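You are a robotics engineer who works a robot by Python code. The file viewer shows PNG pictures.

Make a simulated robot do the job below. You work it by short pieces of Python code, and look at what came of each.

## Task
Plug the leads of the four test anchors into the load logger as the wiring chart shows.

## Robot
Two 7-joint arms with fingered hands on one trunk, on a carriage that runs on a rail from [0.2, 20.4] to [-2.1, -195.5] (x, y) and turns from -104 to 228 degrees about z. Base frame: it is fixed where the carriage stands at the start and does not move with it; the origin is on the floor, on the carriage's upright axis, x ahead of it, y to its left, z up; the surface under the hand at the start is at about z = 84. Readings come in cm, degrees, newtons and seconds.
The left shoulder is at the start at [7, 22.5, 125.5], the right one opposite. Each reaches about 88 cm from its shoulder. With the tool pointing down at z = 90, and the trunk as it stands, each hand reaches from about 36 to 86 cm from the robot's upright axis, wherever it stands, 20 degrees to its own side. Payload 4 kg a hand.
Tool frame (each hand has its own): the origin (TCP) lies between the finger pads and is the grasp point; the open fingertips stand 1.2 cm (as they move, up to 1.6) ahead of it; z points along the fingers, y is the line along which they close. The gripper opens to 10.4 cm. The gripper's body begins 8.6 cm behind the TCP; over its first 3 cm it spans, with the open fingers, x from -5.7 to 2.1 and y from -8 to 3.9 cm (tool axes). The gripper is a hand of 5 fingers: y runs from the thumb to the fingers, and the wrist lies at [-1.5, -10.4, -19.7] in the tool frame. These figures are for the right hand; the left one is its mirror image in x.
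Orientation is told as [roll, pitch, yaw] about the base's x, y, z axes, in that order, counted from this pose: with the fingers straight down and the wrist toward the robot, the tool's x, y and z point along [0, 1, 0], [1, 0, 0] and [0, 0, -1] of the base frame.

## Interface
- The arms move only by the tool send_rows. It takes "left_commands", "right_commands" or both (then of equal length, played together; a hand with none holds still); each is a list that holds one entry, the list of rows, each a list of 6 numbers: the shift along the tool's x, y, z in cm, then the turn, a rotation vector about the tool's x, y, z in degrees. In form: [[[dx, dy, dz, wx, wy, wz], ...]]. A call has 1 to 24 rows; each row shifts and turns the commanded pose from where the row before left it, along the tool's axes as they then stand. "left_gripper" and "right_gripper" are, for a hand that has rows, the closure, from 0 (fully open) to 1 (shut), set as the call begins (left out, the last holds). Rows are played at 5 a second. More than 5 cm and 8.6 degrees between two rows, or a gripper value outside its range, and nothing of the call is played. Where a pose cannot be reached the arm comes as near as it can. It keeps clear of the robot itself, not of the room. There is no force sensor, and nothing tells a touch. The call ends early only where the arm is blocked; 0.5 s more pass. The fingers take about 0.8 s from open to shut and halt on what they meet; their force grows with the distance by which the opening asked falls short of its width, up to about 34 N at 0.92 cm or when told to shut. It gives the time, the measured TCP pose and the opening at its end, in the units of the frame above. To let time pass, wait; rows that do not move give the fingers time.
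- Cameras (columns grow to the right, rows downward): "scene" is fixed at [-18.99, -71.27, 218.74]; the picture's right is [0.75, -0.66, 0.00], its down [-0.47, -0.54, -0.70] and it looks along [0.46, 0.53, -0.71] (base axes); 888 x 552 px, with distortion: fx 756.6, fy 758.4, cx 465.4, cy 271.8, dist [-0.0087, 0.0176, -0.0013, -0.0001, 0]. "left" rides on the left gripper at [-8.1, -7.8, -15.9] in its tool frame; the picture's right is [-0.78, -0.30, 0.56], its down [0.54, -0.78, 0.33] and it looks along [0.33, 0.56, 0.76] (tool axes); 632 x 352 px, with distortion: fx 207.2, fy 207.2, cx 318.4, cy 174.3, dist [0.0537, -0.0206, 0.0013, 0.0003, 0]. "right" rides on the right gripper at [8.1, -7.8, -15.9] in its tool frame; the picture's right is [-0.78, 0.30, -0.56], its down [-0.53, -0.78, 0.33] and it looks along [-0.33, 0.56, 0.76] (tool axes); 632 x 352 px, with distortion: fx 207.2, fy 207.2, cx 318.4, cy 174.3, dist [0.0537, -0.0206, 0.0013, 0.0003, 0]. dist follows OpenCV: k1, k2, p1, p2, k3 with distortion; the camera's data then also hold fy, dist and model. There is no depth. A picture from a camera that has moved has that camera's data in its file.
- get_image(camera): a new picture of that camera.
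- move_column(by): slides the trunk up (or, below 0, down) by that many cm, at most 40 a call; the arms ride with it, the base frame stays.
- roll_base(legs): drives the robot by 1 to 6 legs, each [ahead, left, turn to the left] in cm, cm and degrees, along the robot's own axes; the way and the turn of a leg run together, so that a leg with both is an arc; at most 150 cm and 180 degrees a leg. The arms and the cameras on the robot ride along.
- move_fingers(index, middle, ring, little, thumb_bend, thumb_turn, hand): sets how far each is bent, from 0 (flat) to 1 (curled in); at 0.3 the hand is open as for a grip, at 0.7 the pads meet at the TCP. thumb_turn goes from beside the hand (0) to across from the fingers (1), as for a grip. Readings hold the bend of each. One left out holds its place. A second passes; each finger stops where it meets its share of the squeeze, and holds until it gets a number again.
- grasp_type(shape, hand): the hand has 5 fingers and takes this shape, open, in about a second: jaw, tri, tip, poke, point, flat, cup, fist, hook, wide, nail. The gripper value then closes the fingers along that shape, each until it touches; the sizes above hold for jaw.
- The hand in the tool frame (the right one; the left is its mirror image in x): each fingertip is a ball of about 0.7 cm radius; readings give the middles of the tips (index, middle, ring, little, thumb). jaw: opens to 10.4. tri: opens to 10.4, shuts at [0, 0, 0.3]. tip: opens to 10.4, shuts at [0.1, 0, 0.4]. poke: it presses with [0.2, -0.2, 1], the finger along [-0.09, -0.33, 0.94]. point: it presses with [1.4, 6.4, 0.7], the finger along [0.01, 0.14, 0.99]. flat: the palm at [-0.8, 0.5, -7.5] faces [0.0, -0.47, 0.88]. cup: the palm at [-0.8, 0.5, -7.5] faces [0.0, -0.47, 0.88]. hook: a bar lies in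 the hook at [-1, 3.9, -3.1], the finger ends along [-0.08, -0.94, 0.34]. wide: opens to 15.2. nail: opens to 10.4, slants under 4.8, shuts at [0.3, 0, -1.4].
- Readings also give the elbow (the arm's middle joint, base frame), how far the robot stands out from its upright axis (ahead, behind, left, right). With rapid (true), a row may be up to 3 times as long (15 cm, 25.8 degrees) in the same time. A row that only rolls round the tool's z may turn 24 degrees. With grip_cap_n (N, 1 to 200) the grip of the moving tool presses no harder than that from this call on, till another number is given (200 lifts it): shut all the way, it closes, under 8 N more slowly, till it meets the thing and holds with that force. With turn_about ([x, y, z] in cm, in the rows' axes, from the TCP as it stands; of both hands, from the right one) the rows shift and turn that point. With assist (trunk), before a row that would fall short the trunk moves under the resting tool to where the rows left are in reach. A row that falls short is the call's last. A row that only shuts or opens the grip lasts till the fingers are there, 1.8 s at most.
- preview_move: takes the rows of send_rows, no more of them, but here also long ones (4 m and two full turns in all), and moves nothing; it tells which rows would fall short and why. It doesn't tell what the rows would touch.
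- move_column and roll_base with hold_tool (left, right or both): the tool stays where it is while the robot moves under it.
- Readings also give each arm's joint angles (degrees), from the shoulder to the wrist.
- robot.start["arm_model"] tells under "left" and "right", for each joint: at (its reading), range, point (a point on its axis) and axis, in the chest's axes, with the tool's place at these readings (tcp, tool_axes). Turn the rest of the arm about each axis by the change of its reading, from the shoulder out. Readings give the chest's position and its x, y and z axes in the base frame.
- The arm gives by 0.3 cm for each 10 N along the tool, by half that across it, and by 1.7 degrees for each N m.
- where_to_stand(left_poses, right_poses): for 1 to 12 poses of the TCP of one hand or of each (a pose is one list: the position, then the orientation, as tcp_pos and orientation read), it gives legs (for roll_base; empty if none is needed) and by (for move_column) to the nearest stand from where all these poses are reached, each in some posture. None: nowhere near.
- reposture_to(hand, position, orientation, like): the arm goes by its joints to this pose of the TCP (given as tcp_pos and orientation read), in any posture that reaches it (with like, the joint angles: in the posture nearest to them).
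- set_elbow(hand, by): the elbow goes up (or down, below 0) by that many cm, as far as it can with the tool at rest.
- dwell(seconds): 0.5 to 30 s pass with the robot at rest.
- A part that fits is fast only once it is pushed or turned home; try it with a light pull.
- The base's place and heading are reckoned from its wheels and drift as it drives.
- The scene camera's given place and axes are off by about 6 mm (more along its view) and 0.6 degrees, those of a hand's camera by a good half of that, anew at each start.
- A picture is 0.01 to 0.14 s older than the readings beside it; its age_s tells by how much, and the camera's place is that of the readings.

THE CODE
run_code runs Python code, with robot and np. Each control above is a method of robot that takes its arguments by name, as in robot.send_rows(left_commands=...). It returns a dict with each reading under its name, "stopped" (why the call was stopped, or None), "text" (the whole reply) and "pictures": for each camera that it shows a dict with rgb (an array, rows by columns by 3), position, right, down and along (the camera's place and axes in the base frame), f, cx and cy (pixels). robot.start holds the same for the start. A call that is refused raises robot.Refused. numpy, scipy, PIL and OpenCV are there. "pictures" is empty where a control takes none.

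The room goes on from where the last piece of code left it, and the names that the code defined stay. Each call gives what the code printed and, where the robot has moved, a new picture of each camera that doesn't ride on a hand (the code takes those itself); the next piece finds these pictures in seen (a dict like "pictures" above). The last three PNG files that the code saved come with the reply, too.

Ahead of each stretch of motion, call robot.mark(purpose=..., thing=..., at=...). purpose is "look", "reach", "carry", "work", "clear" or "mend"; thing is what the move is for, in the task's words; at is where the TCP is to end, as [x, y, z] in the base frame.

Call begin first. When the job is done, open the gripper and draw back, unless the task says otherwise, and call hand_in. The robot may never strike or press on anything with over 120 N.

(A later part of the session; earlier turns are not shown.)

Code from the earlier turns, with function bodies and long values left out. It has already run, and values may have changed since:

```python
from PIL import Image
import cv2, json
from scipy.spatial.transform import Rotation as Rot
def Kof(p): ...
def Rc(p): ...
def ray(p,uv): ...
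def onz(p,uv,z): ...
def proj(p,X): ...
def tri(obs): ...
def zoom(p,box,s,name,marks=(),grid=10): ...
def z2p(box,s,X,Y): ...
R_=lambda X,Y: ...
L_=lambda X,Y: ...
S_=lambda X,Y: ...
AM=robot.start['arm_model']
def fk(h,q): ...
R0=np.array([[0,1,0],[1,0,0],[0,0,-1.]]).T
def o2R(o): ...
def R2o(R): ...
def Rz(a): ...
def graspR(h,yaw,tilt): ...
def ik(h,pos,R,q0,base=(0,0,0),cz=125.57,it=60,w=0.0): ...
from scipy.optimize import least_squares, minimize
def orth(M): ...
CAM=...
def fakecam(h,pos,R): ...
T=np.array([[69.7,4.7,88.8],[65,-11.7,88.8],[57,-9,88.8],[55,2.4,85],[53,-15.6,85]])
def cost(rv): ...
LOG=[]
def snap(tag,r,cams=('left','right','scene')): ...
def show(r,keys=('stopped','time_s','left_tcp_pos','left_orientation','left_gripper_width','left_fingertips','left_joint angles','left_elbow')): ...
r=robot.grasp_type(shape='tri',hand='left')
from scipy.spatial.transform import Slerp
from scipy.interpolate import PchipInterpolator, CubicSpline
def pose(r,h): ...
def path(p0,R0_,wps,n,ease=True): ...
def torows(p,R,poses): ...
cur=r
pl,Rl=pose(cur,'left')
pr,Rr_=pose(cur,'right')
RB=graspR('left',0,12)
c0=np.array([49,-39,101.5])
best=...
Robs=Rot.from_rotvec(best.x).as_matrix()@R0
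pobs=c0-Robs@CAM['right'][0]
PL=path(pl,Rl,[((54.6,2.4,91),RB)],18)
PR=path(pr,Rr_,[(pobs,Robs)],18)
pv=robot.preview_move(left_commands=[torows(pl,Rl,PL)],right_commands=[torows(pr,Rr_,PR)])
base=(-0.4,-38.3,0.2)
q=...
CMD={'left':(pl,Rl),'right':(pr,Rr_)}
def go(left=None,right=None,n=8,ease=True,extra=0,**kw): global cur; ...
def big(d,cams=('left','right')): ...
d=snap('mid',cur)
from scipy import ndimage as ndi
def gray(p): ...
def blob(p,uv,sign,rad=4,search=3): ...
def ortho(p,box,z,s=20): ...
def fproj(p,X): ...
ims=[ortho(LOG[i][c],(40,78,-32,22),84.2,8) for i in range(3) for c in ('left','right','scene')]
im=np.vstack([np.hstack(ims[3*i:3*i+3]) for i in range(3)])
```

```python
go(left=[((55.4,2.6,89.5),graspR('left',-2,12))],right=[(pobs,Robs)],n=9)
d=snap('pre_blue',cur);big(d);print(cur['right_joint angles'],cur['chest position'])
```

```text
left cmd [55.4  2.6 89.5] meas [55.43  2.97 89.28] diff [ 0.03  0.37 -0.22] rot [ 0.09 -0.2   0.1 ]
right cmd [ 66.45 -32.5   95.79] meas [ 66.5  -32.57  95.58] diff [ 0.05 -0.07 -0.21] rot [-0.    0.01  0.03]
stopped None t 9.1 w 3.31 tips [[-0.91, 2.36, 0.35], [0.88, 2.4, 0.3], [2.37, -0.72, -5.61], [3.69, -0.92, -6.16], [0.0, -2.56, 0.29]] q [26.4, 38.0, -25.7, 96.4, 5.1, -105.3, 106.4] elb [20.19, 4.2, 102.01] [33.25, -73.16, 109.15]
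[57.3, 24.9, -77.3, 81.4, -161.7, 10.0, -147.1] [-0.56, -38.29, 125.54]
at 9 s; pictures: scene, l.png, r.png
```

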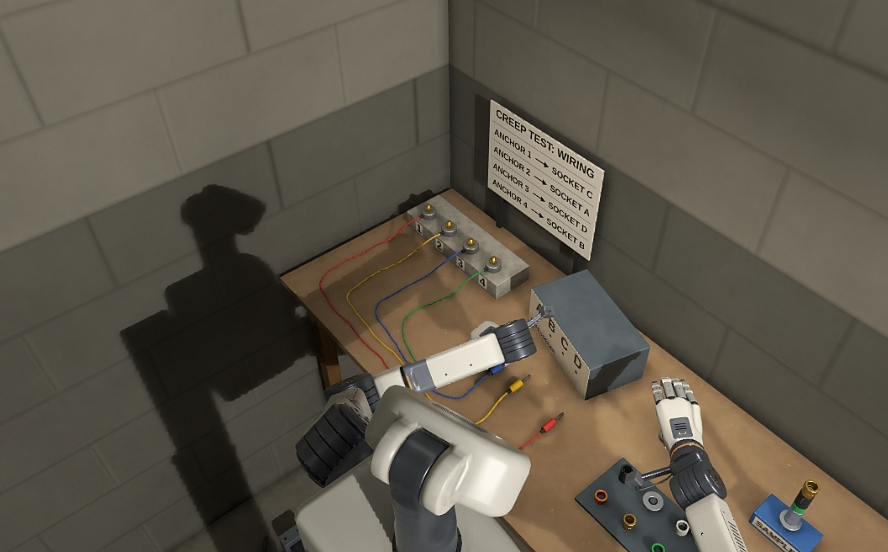

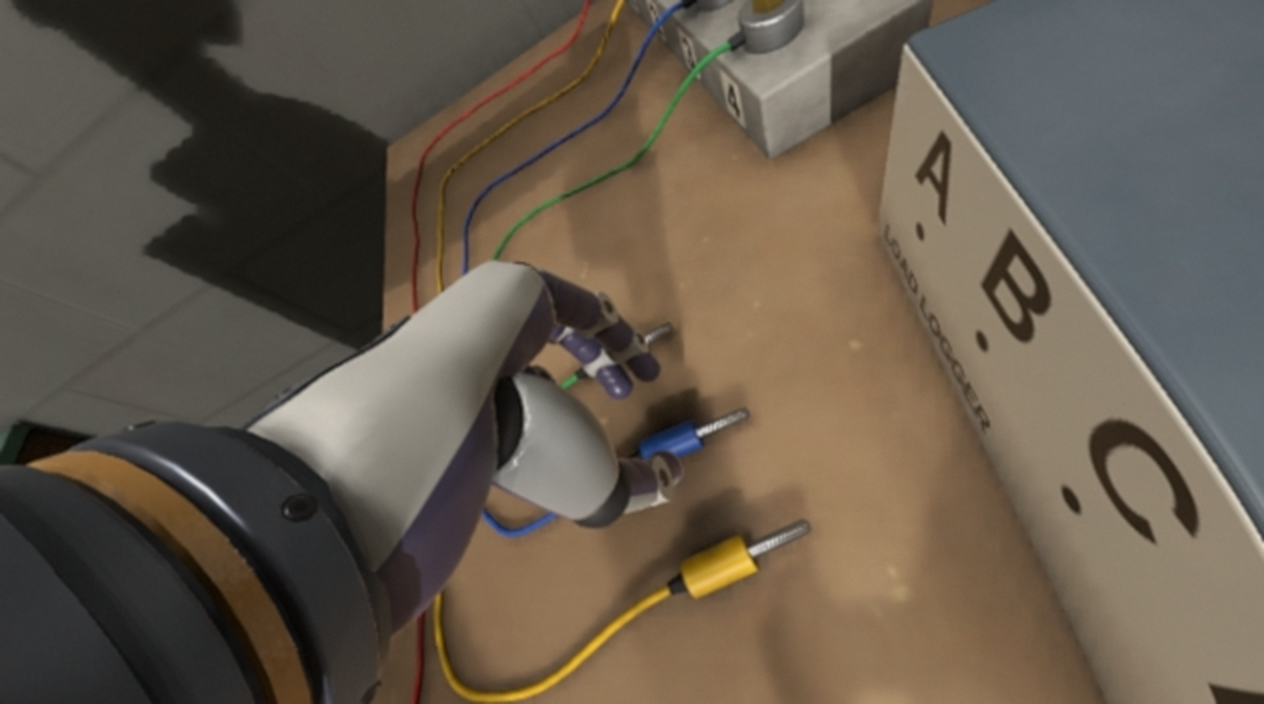

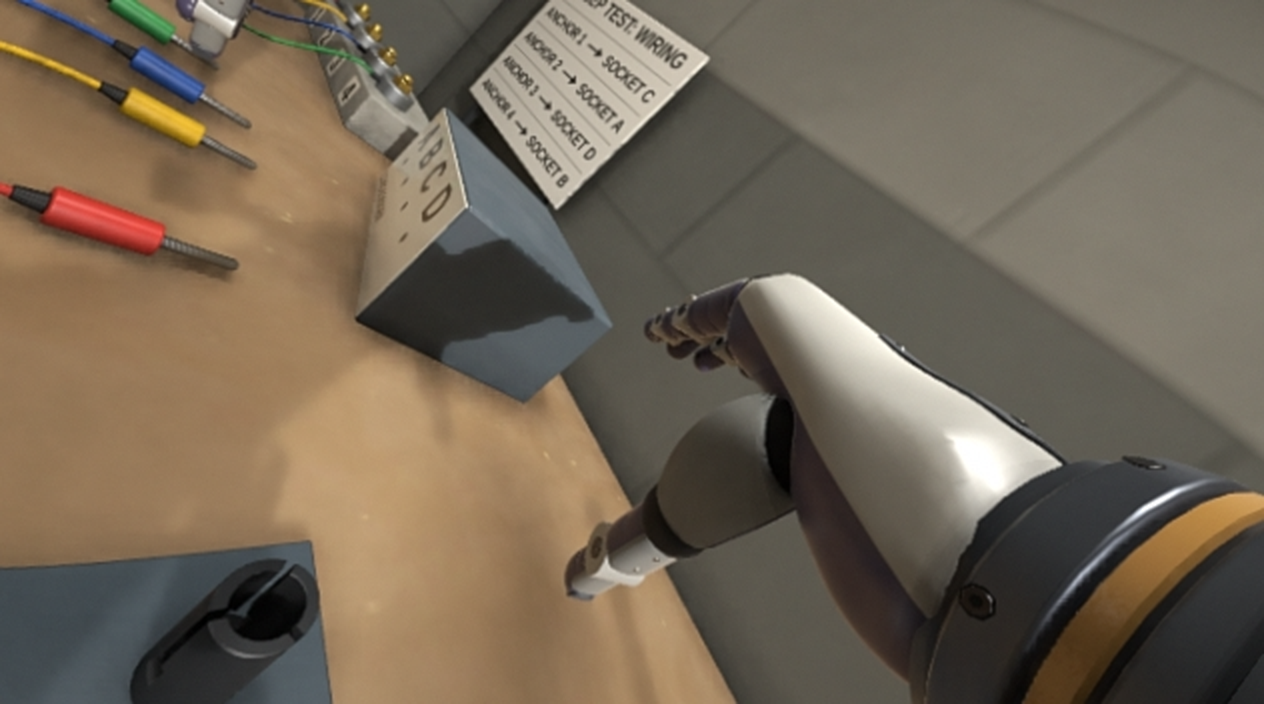

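```python
zoom(d['left'],(280,150,430,310),8,'l.png')
zoom(d['right'],(0,0,250,170),6,'r.png')
zoom(d['left'],(430,60,610,290),6,'l2.png')
```

```text
at 9 s; pictures: l.png, r.png, l2.png
```

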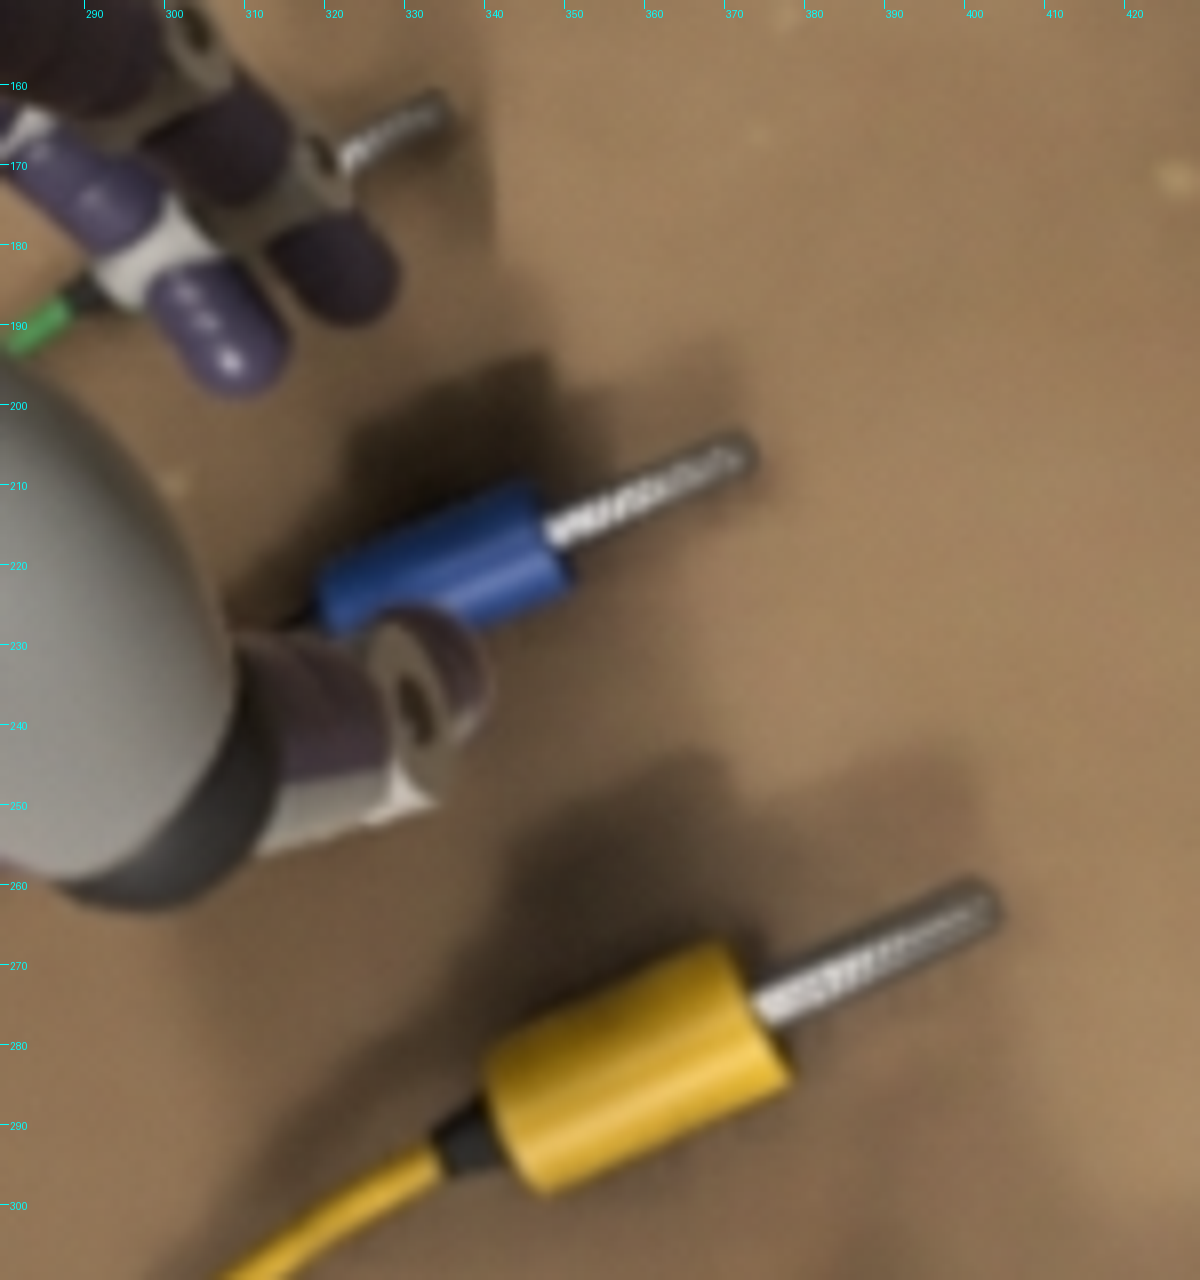

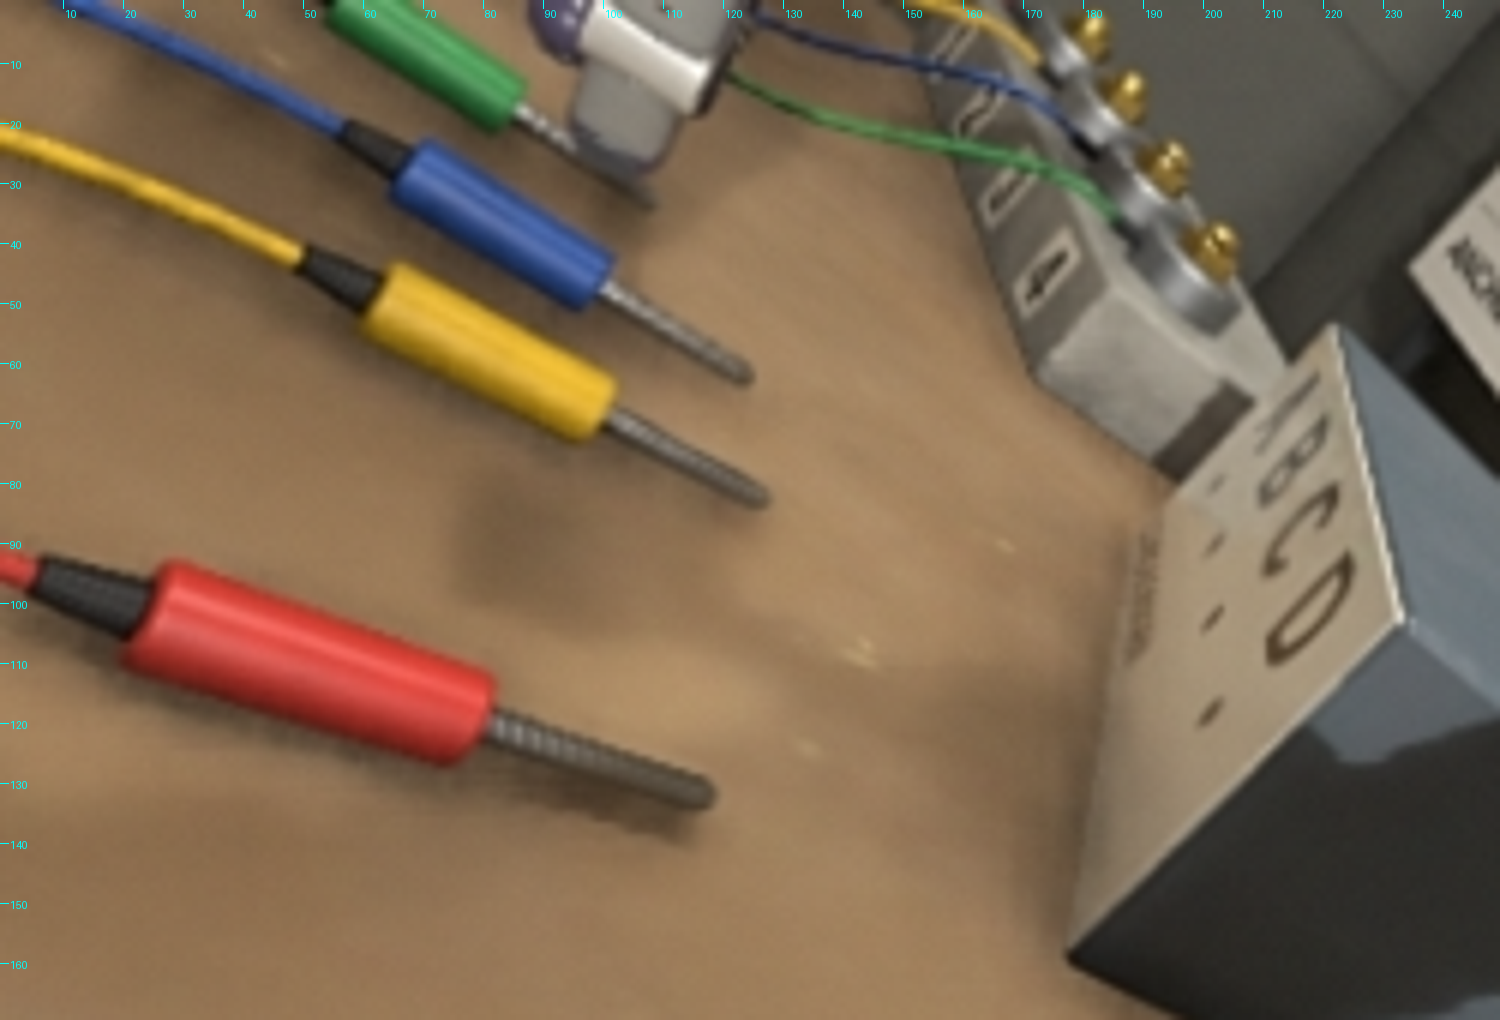

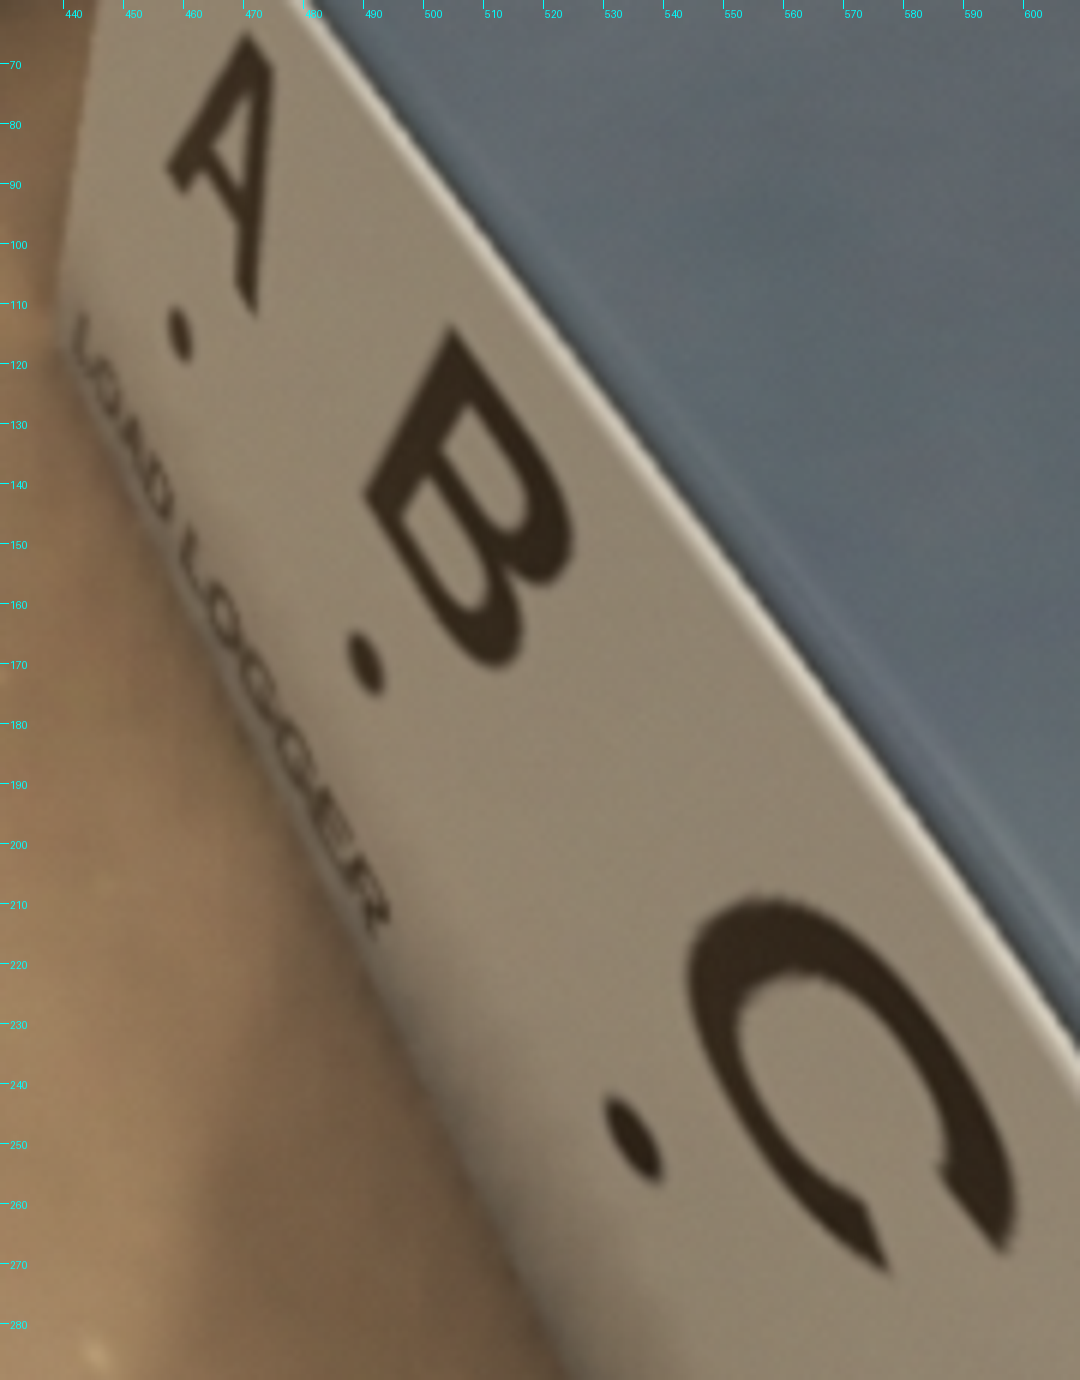

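```python
def rays(p,uv):
    uv=np.asarray(uv,float).reshape(-1,2)
    xd=(uv[:,0]-p['cx'])/p['f'];yd=(uv[:,1]-p['cy'])/p.get('fy',p['f']);k1,k2,p1,p2,_=p['dist'];x,y=xd.copy(),yd.copy()
    for _ in range(25):
        r2=x*x+y*y;k=1+k1*r2+k2*r2*r2
        x,y=(xd-2*p1*x*y-p2*(r2+2*x*x))/k,(yd-p1*(r2+2*y*y)-2*p2*x*y)/k
    D=np.stack([x,y,np.ones_like(x)],-1)@Rc(p).T
    return D/np.linalg.norm(D,axis=1,keepdims=True)
def adj(p,x):
    """x: shift (cm) and turn (deg) in the camera's own axes"""
    R=Rc(p);Q=R@Rot.from_rotvec(np.radians(x[3:6])).as_matrix();q=dict(p)
    q.update(position=p['position']+R@x[:3],right=Q[:,0],down=Q[:,1],along=Q[:,2]);return q
def match(p,X,e1,e2,tmpl,half,search=3,ss=4,sig=.75):
    """shift (px) of a flat pattern tmpl(a,b) round X against where p predicts it"""
    g=gray(p);H,W=g.shape;c=fproj(p,X)[0]
    if (X-p['position'])@p['along']<3 or not(2<c[0]<W-3 and 2<c[1]<H-3): return None
    cs=fproj(p,[X+a*half[0]*e1+b*half[1]*e2 for a in(-1,1) for b in(-1,1)])
    m=search+4;u0,v0=np.floor(cs.min(0)).astype(int)-m;u1,v1=np.ceil(cs.max(0)).astype(int)+m
    if (u1-u0)*(v1-v0)>20000: return None
    uu,vv=np.meshgrid(np.arange(u0*ss,u1*ss+1)/ss,np.arange(v0*ss,v1*ss+1)/ss)
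    D=rays(p,np.stack([uu,vv],-1));n=np.cross(e1,e2);Y=p['position']+D*(((X-p['position'])@n)/(D@n))[:,None]-X
    a=(Y@e1).reshape(uu.shape);b=(Y@e2).reshape(uu.shape)
    Tm=ndi.gaussian_filter(tmpl(a,b).astype(float),sig*ss)
    M=ndi.binary_dilation((abs(a)<half[0])&(abs(b)<half[1]),iterations=int(1.5*ss))[::ss,::ss]
    U=uu[::ss,::ss][M];V=vv[::ss,::ss][M];t=Tm[::ss,::ss][M]
    def sc(dx,dy):
        ok=(U+dx>=0)&(U+dx<=W-1)&(V+dy>=0)&(V+dy<=H-1)
        if ok.mean()<.8: return -1
        w=ndi.map_coordinates(g,[V[ok]+dy,U[ok]+dx],order=1) if (dx==int(dx) and dy==int(dy)) else ndi.map_coordinates(p['gs'],[V[ok]+dy,U[ok]+dx],order=3,prefilter=False)
        B=np.stack([np.ones(ok.sum()),U[ok]-c[0],V[ok]-c[1]],1);Pi=np.linalg.pinv(B)
        w=w-B@(Pi@w);tt=t[ok]-B@(Pi@t[ok]);return w@tt/np.sqrt((w@w)*(tt@tt)+1e-9)
    if 'gs' not in p: p['gs']=ndi.spline_filter(g)
    s,dx,dy=max((sc(dx,dy),dx,dy) for dx in range(-search,search+1) for dy in range(-search,search+1))
    o=minimize(lambda x:-sc(*x),[dx+.01,dy+.01],method='Nelder-Mead',options=dict(xatol=.01,fatol=1e-5,initial_simplex=np.array([[dx+.01,dy+.01],[dx+.5,dy+.01],[dx+.01,dy+.5]])))
    return c+o.x,-o.fun
# first, hand-picked points for a rough fit
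OBS=[]
def add(i,c,name,uv,w=1.): OBS.append((i,c,name,np.array(uv,float),w))
for nm,o in pts0.items() if 'pts0' in globals() else []: pass
man={(0,'right'):((140,50),6,dict(A=(631,432),B=(741,547),C=(847,657),D=(946,765),s1=(243,864),s2=(580,582),s3=(758,822),s4=(838,905),TR=(1107,798),TL=(590,236),BR=(968,872))),
(0,'left'):((440,0),7,dict(A=(577,15),s1=(1115,553),s2=(708,192))),
(1,'left'):((310,55),7,dict(A=(286,495),B=(432,430),C=(597,354),D=(786,270),s1=(527,970),s2=(412,604),s3=(745,521),s4=(905,465),TR=(928,50),TL=(105,461),BR=(966,292))),
(1,'right'):((0,0),8,dict(C=(707,234),D=(924,450),s2=(294,137),s3=(592,564),s4=(764,733),TR=(1073,407),BR=(1120,757))),
(1,'scene'):((450,280),8,dict(A=(709,307),B=(801,444),C=(903,588),D=(1008,736),s1=(190,716),s2=(640,512),s3=(773,820),s4=(855,944),TR=(1121,717),TL=(654,76),BR=(1078,963))),
(2,'left'):((0,0),2,dict(A=(862,221),B=(939,256),C=(1041,302),D=(1178,365),s1=(729,444),s2=(860,303),s3=(999,421),TL=(808,139))),
(2,'right'):((0,0),2,dict(A=(315,113),B=(327,149),C=(341,189),D=(357,235),s3=(249,232),TR=(403,219),BR=(351,315))),
(3,'left'):((0,0),2,dict(A=(920,231),B=(982,341),C=(1071,499),s2=(855,344),s3=(900,593),TL=(908,45))),
(3,'right'):((0,0),6,dict(A=(1216,484),B=(1215,544),C=(1213,618),D=(1210,714),s2=(1004,545),s3=(860,657),s4=(808,748),TR=(1402,620),TL=(1335,325),BR=(1067,958)))}
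for (i,c),(o,s,dd) in man.items():
    for nm,(X,Y) in dd.items(): add(i,c,nm,z2p(o,s,X,Y),.4 if nm[0] in 'T' or nm=='BR' else 1.)
def faceaxes(phi):
    a=np.radians(phi);return np.array([np.cos(a),np.sin(a),0]),np.array([-np.sin(a),np.cos(a),0]),np.array([0,0,1.])
PAR={'left':np.zeros(6),'right':np.zeros(6),'scene':np.zeros(6),'drift':np.zeros(3),'face':np.array([67.6,-3.4,88.8,-16,5.7]),'zt':np.array([84.2])}
for k,v in dict(s1=(51.5,6.3),s2=(66.3,3.4),s3=(62,-5),s4=(60,-10)).items(): PAR['t_'+k]=np.array(v,float)
PAR['f_TR']=np.array([-12.8,5.8]);PAR['f_TL']=np.array([12.8,5.8]);PAR['f_BR']=np.array([-12.8,-4.6])
def point(PAR,nm):
    f=PAR['face'];n,l,u=faceaxes(f[3])
    if nm in 'ABCD': return f[:3]+l*f[4]*(1.5-'ABCD'.index(nm))
    if 't_'+nm in PAR: return np.r_[PAR['t_'+nm],PAR['zt']]
    if 'f_'+nm in PAR: return f[:3]+l*PAR['f_'+nm][0]+u*PAR['f_'+nm][1]
    return PAR['p_'+nm]
def vkey(i,c): return 'v_%d_%s'%(min(i,3) if c=='right' and not LOG[i].get('rmoved') else i,c)
def cam(i,c,PR_=None):
    PR_=PR_ or PAR;p=LOG[i][c];gray(p)
    if 'gs' not in p: p['gs']=ndi.spline_filter(p['g'])
    if c=='right' and i>3 and not LOG[i].get('rmoved'):
        p=dict(p);p.update({k:LOG[3][c][k] for k in('position','right','down','along')})
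    p=adj(p,PR_[c])
    if c!='scene':
        if vkey(i,c) in PR_: p=adj(p,PR_[vkey(i,c)])
        if i==0:
            dd=PR_['drift'];Q=Rz(dd[2]);p.update(position=Q@p['position']+[dd[0],dd[1],0],right=Q@p['right'],down=Q@p['down'],along=Q@p['along'])
    return p
SIG={'left':[.3]*3+[.35]*3,'right':[.3]*3+[.35]*3,'scene':[.6,.6,1.2]+[.6]*3,'drift':[.5,1,.5]}
def ba(sp=.35,verbose=True):
    for i,c,*_ in OBS:
        if c!='scene': PAR.setdefault(vkey(i,c),np.zeros(6))
    keys=list(PAR);sz=np.cumsum([0]+[len(PAR[k]) for k in keys])
    un=lambda x:{k:x[sz[j]:sz[j+1]] for j,k in enumerate(keys)}
    views=sorted({(o[0],o[1]) for o in OBS});by={v:[o for o in OBS if (o[0],o[1])==v] for v in views}
    def res(x,det=False):
        Q=un(x);out=[];dd={}
        for v in views:
            e=fproj(cam(*v,Q),np.array([point(Q,o[2]) for o in by[v]]))-np.array([o[3] for o in by[v]]);dd[v]=e
            out.append((e*np.array([o[4] for o in by[v]])[:,None]/sp).ravel())
        if det: return dd
        for k in keys:
            if k in SIG: out.append(Q[k]/SIG[k])
            elif k.startswith('v_'): out.append(Q[k]/([.08]*3+[.1]*3))
        return np.concatenate(out)
    s=least_squares(res,np.concatenate([PAR[k] for k in keys]),loss='soft_l1',f_scale=1.5,max_nfev=30)
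    PAR.update({k:v.copy() for k,v in un(s.x).items()});sd=un(np.sqrt(np.diag(np.linalg.pinv(s.jac.T@s.jac))))
    if verbose:
        for k in keys:
            if k[0:2] not in('t_',): print(k,PAR[k],'+-',sd[k])
        for v,e in res(s.x,True).items(): print(v,{o[2]:round(float(np.linalg.norm(x)),2) for o,x in zip(by[v],e)})
ba()
```

```text
left [-0.01  0.12 -0.13 -0.63  0.01 -0.07] +- [0.15 0.14 0.19 0.18 0.18 0.19]
right [-0.11 -0.   -0.01  0.08 -0.02  0.14] +- [0.21 0.17 0.17 0.21 0.16 0.17]
scene [ 0.13 -0.19 -0.28  0.38  0.11 -0.28] +- [0.55 0.56 0.67 0.19 0.19 0.25]
drift [ 0.18  0.23 -0.13] +- [0.17 0.27 0.21]
face [ 67.75  -3.11  88.88 -15.98   5.63] +- [0.11 0.12 0.19 0.21 0.02]
zt [83.9] +- [0.19]
f_TR [-12.87   5.79] +- [0.09 0.09]
f_TL [12.39  5.94] +- [0.11 0.08]
f_BR [-13.01  -4.61] +- [0.1  0.12]
v_0_right [-0.   -0.01  0.01  0.    0.   -0.  ] +- [0.08 0.07 0.08 0.09 0.09 0.09]
v_0_left [ 0.01  0.01  0.01 -0.01  0.01  0.02] +- [0.08 0.08 0.08 0.09 0.09 0.09]
v_1_left [ 0.01 -0.01 -0.01  0.01  0.02  0.  ] +- [0.07 0.07 0.07 0.09 0.09 0.09]
v_1_right [ 0.01 -0.01 -0.01  0.02 -0.02  0.06] +- [0.07 0.07 0.08 0.09 0.09 0.1 ]
v_2_left [-0.04 -0.    0.03 -0.02 -0.06 -0.04] +- [0.07 0.06 0.06 0.09 0.1  0.09]
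v_2_right [-0.03  0.02 -0.01  0.   -0.02 -0.03] +- [0.07 0.07 0.07 0.09 0.08 0.09]
v_3_left [ 0.01  0.01 -0.04 -0.01  0.03  0.01] +- [0.07 0.07 0.07 0.09 0.1  0.09]
v_3_right [ 0.01 -0.    0.01 -0.02  0.03 -0.01] +- [0.07 0.07 0.07 0.09 0.09 0.09]
(0, 'left') {'A': 0.26, 's1': 0.11, 's2': 0.25}
(0, 'right') {'A': 0.17, 'B': 0.08, 'C': 0.22, 'D': 0.26, 's1': 0.15, 's2': 0.07, 's3': 0.1, 's4': 0.23, 'TR': 0.31, 'TL': 0.68, 'BR': 0.68}
(1, 'left') {'A': 0.17, 'B': 0.12, 'C': 0.15, 'D': 0.2, 's1': 0.04, 's2': 0.16, 's3': 0.19, 's4': 0.14, 'TR': 0.49, 'TL': 0.88, 'BR': 0.56}
(1, 'right') {'C': 0.16, 'D': 0.34, 's2': 0.17, 's3': 0.18, 's4': 0.09, 'TR': 1.05, 'BR': 0.22}
(1, 'scene') {'A': 0.35, 'B': 0.27, 'C': 0.2, 'D': 0.2, 's1': 0.1, 's2': 0.12, 's3': 0.19, 's4': 0.17, 'TR': 0.45, 'TL': 0.18, 'BR': 0.2}
(2, 'left') {'A': 0.08, 'B': 0.15, 'C': 0.27, 'D': 0.13, 's1': 0.39, 's2': 0.2, 's3': 0.26, 'TL': 0.39}
(2, 'right') {'A': 0.24, 'B': 0.15, 'C': 0.12, 'D': 0.31, 's3': 1.15, 'TR': 0.4, 'BR': 1.89}
(3, 'left') {'A': 0.23, 'B': 0.13, 'C': 0.08, 's2': 0.05, 's3': 0.09, 'TL': 0.72}
(3, 'right') {'A': 0.06, 'B': 0.15, 'C': 0.26, 'D': 0.25, 's2': 0.31, 's3': 0.24, 's4': 0.03, 'TR': 0.83, 'TL': 0.8, 'BR': 0.86}
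at 9 s; pictures: none, as the robot has not moved
```

```python
def facepic(p,s=40,ext=(14,-14,7,-5.5)):
    f=PAR['face'];n,l,u=faceaxes(f[3])
    A,B=np.meshgrid(np.arange(ext[0],ext[1],-1/s),np.arange(ext[2],ext[3],-1/s))
    X=f[:3]+A[...,None]*l+B[...,None]*u
    uv=fproj(p,X.reshape(-1,3)).reshape(*A.shape,2).astype(np.float32)
    return cv2.remap(p['rgb'],uv[...,0],uv[...,1],cv2.INTER_CUBIC)
Image.fromarray(np.vstack([facepic(cam(*v)) for v in [(3,'left'),(2,'left'),(0,'right')]])).save('f.png')
ims=[ortho(cam(*v),(36,84,-40,30),PAR['zt'][0],10) for v in [(1,'left'),(2,'left'),(3,'left'),(0,'right'),(1,'right'),(2,'right')]]
def enh(im):
    g=im.astype(float).mean(2);return np.clip(128+12*(ndi.gaussian_filter(g,1.2)-ndi.gaussian_filter(g,6)),0,255).astype(np.uint8)
ims=[enh(i) for i in ims]
Image.fromarray(np.vstack([np.hstack(ims[0:2]),np.hstack(ims[2:4]),np.hstack(ims[4:6])])).save('o.png')
```

```text
at 9 s; pictures: f.png, o.png
```

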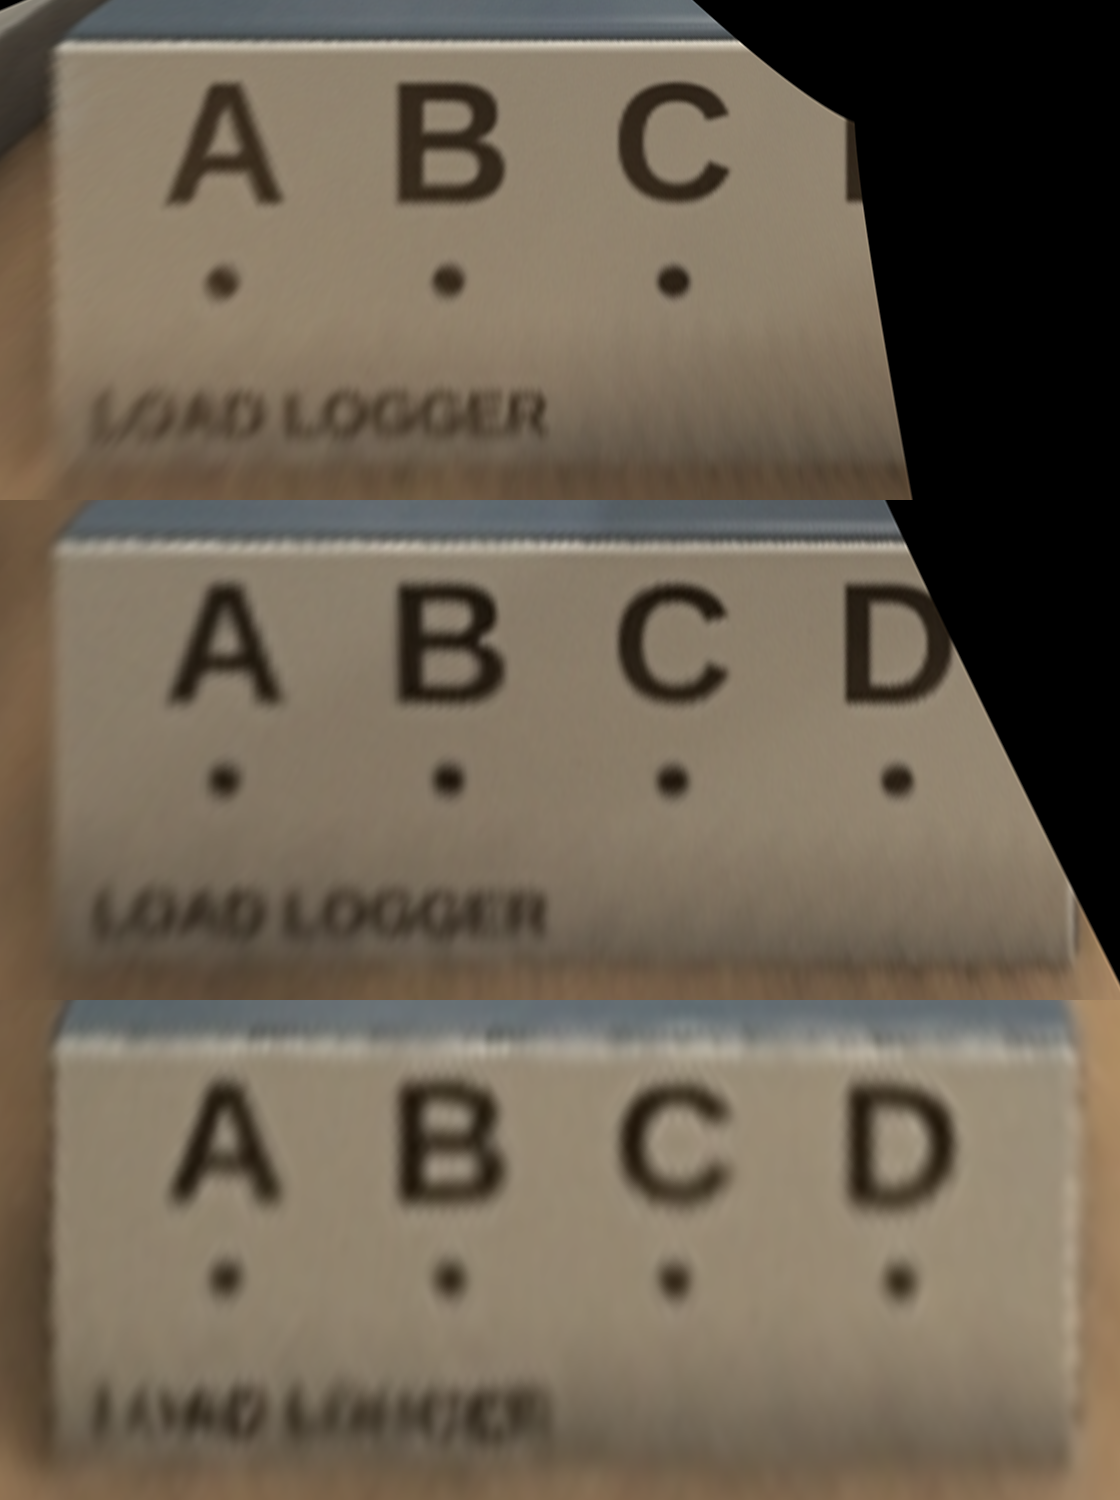

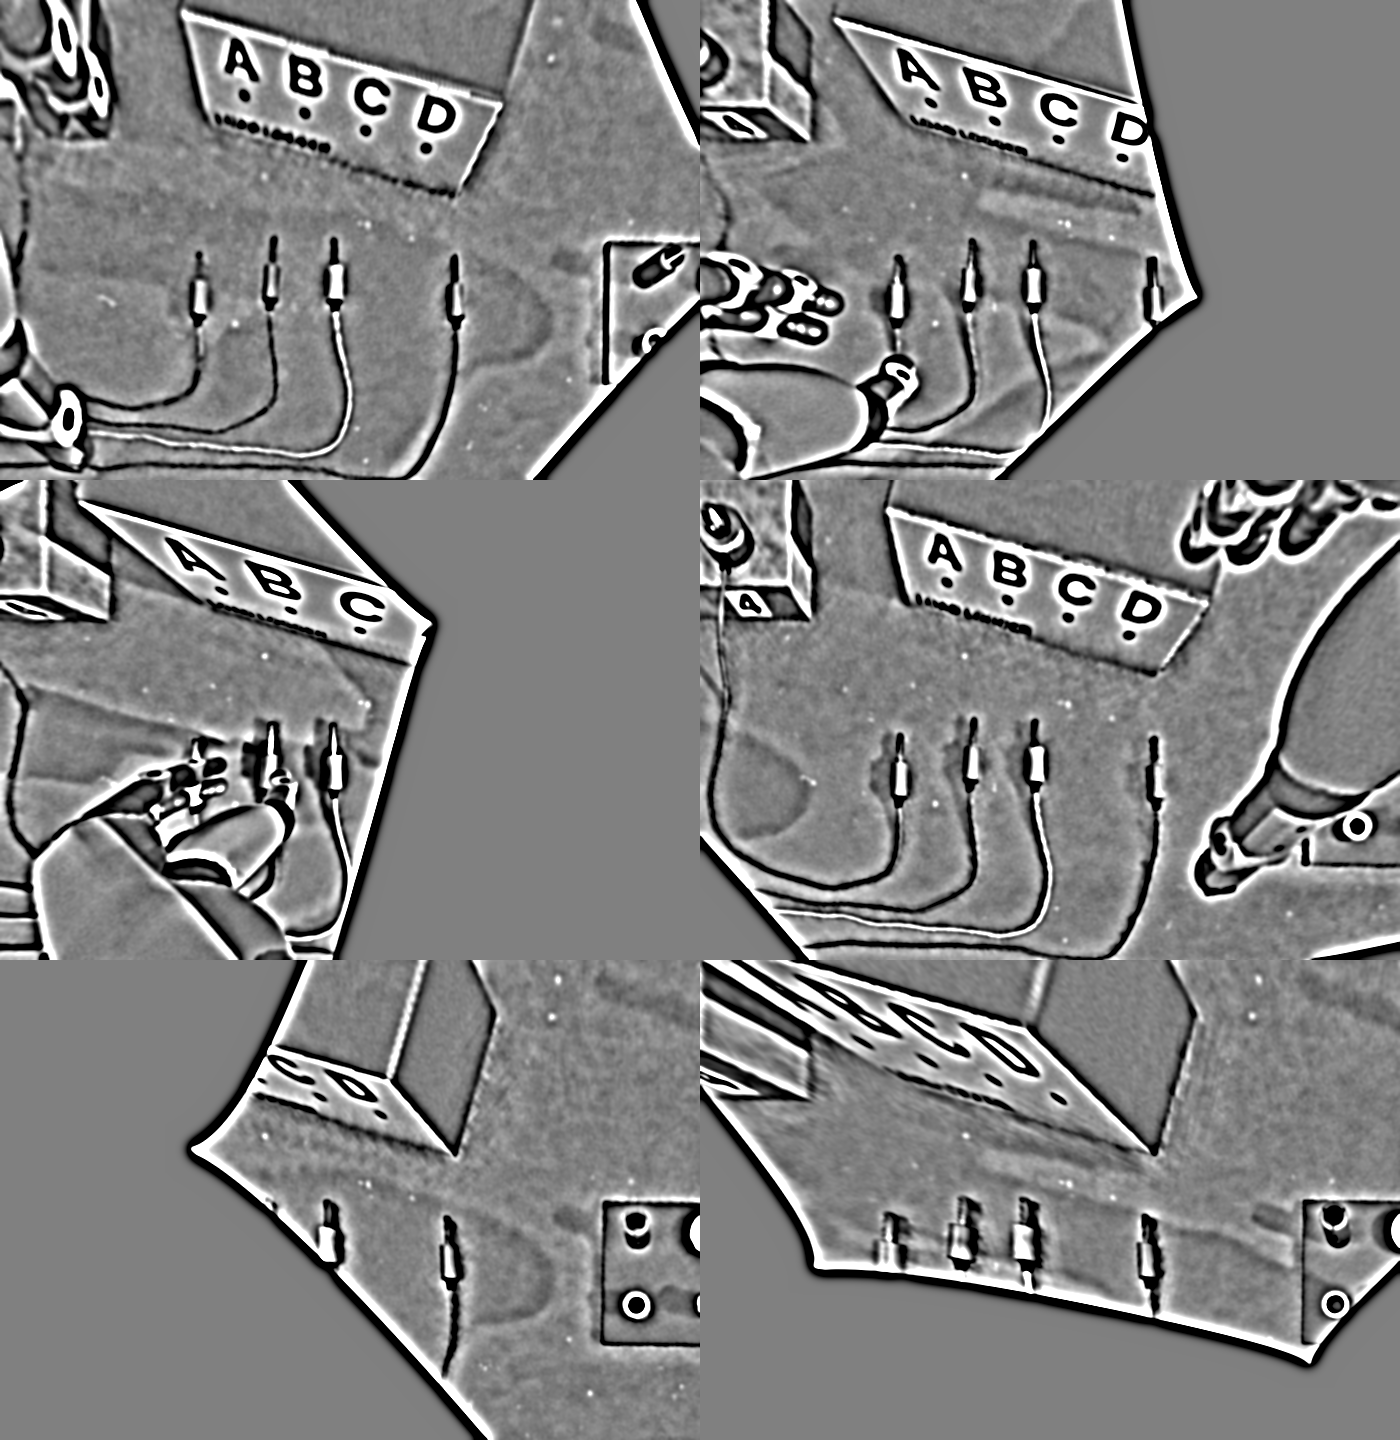

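```python
F3=facepic(cam(3,'left')).astype(float).mean(2);F2=facepic(cam(2,'left')).astype(float).mean(2);F0=facepic(cam(0,'right')).astype(float).mean(2)
FT=np.where(np.arange(1120)[None,:]<800,F3<85,np.where(facepic(cam(2,'left')).sum(2)>0,F2<75,F0<80)).astype(float)
FT[:,940:]=np.where(np.arange(500)[:,None]<135,(F0<80)[:,940:],FT[:,940:]);FT[:70]=0;FT[230:]=0;FT[:,:150]=0;FT[:,965:]=0
FEAT={}
for k,ch in enumerate('ABCD'):
    FEAT[ch]=('f',lambda a,b:-1.*(a*a+b*b<.16),(.9,.9))
    s0=PAR['face'][4]*(1.5-k);PAR['f_L'+ch]=np.array([s0,3.45])
    FEAT['L'+ch]=('f',(lambda s0:lambda a,b:-ndi.map_coordinates(FT,[(7-3.45-b)*40,(14-s0-a)*40],order=1))(s0),(1.9,1.85))
for k,(px,py) in dict(s5=(553,57),s6=(558,20),s7=(485,407),s8=(590,433),s9=(146,207),s10=(213,204),s11=(310,345),s12=(367,413)).items(): PAR['t_'+k]=np.array([84-py/10,30-px/10])
for k in PAR:
    if k.startswith('t_'): FEAT[k[2:]]=('t',lambda a,b:np.exp(-(a*a+b*b)/(2*.17**2)),(.5,.5))
def autoobs(i,c,search=2,thr=.8,names=None):
    p=cam(i,c);n,l,u=faceaxes(PAR['face'][3]);out=[]
    for nm,(kind,tm,half) in FEAT.items():
        if names and nm not in names: continue
        X=point(PAR,nm)
        if kind=='f' and (p['position']-X)@n>-.5: continue
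        m=match(p,X,*((l,u) if kind=='f' else (np.array([1.,0,0]),np.array([0,1.,0]))),tm,half,search)
        if m is None or m[1]<(thr+.1 if kind=='f' else thr): continue
        if np.linalg.norm(m[0]-fproj(p,X)[0])>search+1: continue
        out.append((i,c,nm,m[0],2.5 if nm[0]=='L' else 2. if kind=='f' else 1.))
    return out
OBS0=list(OBS);OBS=[]
for v in [(0,'left'),(0,'right'),(1,'left'),(1,'right'),(1,'scene'),(2,'left'),(2,'right'),(3,'left'),(3,'right')]:
    OBS+=autoobs(*v,thr=.75)
OBS+=[o for o in OBS0 if o[2] in('TL','TR','BR') or (o[0]==0 and o[1]=='left' and o[2]=='A')]
ba()
```

```text
left [-0.04  0.21 -0.15 -0.47  0.09 -0.25] +- [0.11 0.1  0.17 0.11 0.12 0.13]
right [ 0.06 -0.04 -0.1   0.09 -0.04  0.04] +- [0.18 0.13 0.14 0.13 0.1  0.1 ]
scene [-0.12 -0.2  -0.74  0.39  0.16 -0.51] +- [0.41 0.42 0.51 0.14 0.14 0.15]
drift [ 0.17  0.21 -0.03] +- [0.14 0.19 0.13]
face [ 67.81  -3.14  88.94 -16.02   5.63] +- [0.1  0.1  0.17 0.15 0.02]
zt [83.89] +- [0.17]
f_TR [-12.85   5.82] +- [0.09 0.08]
f_TL [12.47  5.92] +- [0.1  0.07]
f_BR [-13.03  -4.59] +- [0.1  0.11]
v_0_right [-0.01 -0.    0.04 -0.01 -0.01  0.02] +- [0.07 0.07 0.07 0.09 0.09 0.09]
v_0_left [ 0.02  0.03  0.02 -0.06 -0.01  0.06] +- [0.08 0.08 0.08 0.09 0.09 0.09]
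v_1_left [ 0.02  0.    0.03  0.   -0.04  0.01] +- [0.07 0.07 0.07 0.08 0.09 0.08]
v_1_right [ 0.01 -0.04 -0.02  0.04  0.04  0.06] +- [0.07 0.07 0.07 0.08 0.08 0.08]
v_2_left [-0.06  0.   -0.04 -0.01 -0.07 -0.04] +- [0.06 0.06 0.06 0.07 0.1  0.08]
v_2_right [-0.04  0.01 -0.02  0.   -0.05  0.01] +- [0.06 0.06 0.06 0.07 0.08 0.07]
v_3_left [ 0.01 -0.02 -0.02  0.04  0.22 -0.05] +- [0.07 0.07 0.06 0.08 0.13 0.08]
v_3_right [ 0.04  0.02 -0.01 -0.03  0.02 -0.09] +- [0.06 0.07 0.07 0.08 0.08 0.08]
f_LA [8.48 3.43] +- [0.03 0.02]
f_LB [2.83 3.41] +- [0.02 0.02]
f_LC [-2.81  3.4 ] +- [0.01 0.02]
f_LD [-8.47  3.43] +- [0.03 0.02]
(0, 'left') {'s1': 0.05, 's2': 0.07, 's9': 0.14, 's10': 0.16, 'A': 0.25}
(0, 'right') {'A': 0.1, 'LA': 0.12, 'B': 0.06, 'LB': 0.05, 'C': 0.08, 'LC': 0.04, 'D': 0.11, 'LD': 0.02, 's1': 0.15, 's2': 0.18, 's3': 0.17, 's4': 0.06, 's7': 1.07, 's8': 0.15, 's9': 0.28, 's10': 0.11, 'TR': 0.43, 'TL': 0.59, 'BR': 0.83}
(1, 'left') {'A': 0.04, 'LA': 0.04, 'B': 0.03, 'LB': 0.05, 'C': 0.04, 'LC': 0.03, 'D': 0.03, 'LD': 0.05, 's1': 0.13, 's2': 0.07, 's3': 0.01, 's4': 0.03, 's5': 0.25, 's6': 0.15, 's7': 0.33, 's9': 0.03, 's10': 0.37, 'TR': 0.48, 'TL': 0.72, 'BR': 0.6}
(1, 'right') {'C': 0.26, 'LC': 0.17, 'D': 0.13, 'LD': 0.04, 's2': 0.09, 's3': 0.12, 's4': 0.06, 's5': 0.04, 's6': 0.15, 's7': 0.18, 's8': 0.06, 'TR': 1.24, 'BR': 0.04}
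(1, 'scene') {'A': 0.06, 'LA': 0.04, 'B': 0.08, 'LB': 0.12, 'C': 0.42, 'LC': 0.1, 'D': 0.16, 'LD': 0.09, 's1': 0.16, 's2': 0.06, 's3': 0.13, 's4': 0.21, 's5': 0.17, 's6': 0.1, 's8': 0.12, 's9': 0.2, 's10': 0.15, 'TR': 0.54, 'TL': 0.4, 'BR': 0.28}
(2, 'left') {'A': 0.08, 'LA': 0.04, 'B': 0.05, 'LB': 0.04, 'C': 0.14, 'LC': 0.04, 'D': 0.12, 'LD': 0.04, 's1': 0.06, 's2': 0.14, 's3': 0.28, 's4': 0.18, 's9': 0.14, 's10': 0.07, 'TL': 0.39}
(2, 'right') {'A': 0.09, 'LA': 0.06, 'B': 0.1, 'LB': 0.05, 'C': 0.12, 'LC': 0.03, 'D': 0.05, 'LD': 0.03, 's2': 0.18, 's3': 0.16, 's4': 0.08, 's5': 0.15, 's6': 0.04, 's9': 0.27, 's10': 0.2, 'TR': 0.37, 'BR': 1.53}
(3, 'left') {'A': 0.18, 'LA': 0.03, 'B': 0.1, 'LB': 0.03, 'C': 0.2, 'LC': 0.11, 's1': 0.1, 's2': 0.2, 's3': 0.25, 's9': 0.22, 's10': 0.06, 'TL': 0.74}
(3, 'right') {'A': 0.19, 'LA': 0.09, 'B': 0.25, 'LB': 0.06, 'C': 0.24, 'LC': 0.09, 'D': 0.12, 'LD': 0.06, 's1': 0.17, 's2': 0.08, 's3': 0.24, 's4': 0.06, 's5': 0.06, 's6': 0.06, 's10': 0.06, 'TR': 0.95, 'TL': 0.57, 'BR': 1.2}
at 9 s; pictures: none, as the robot has not moved
```

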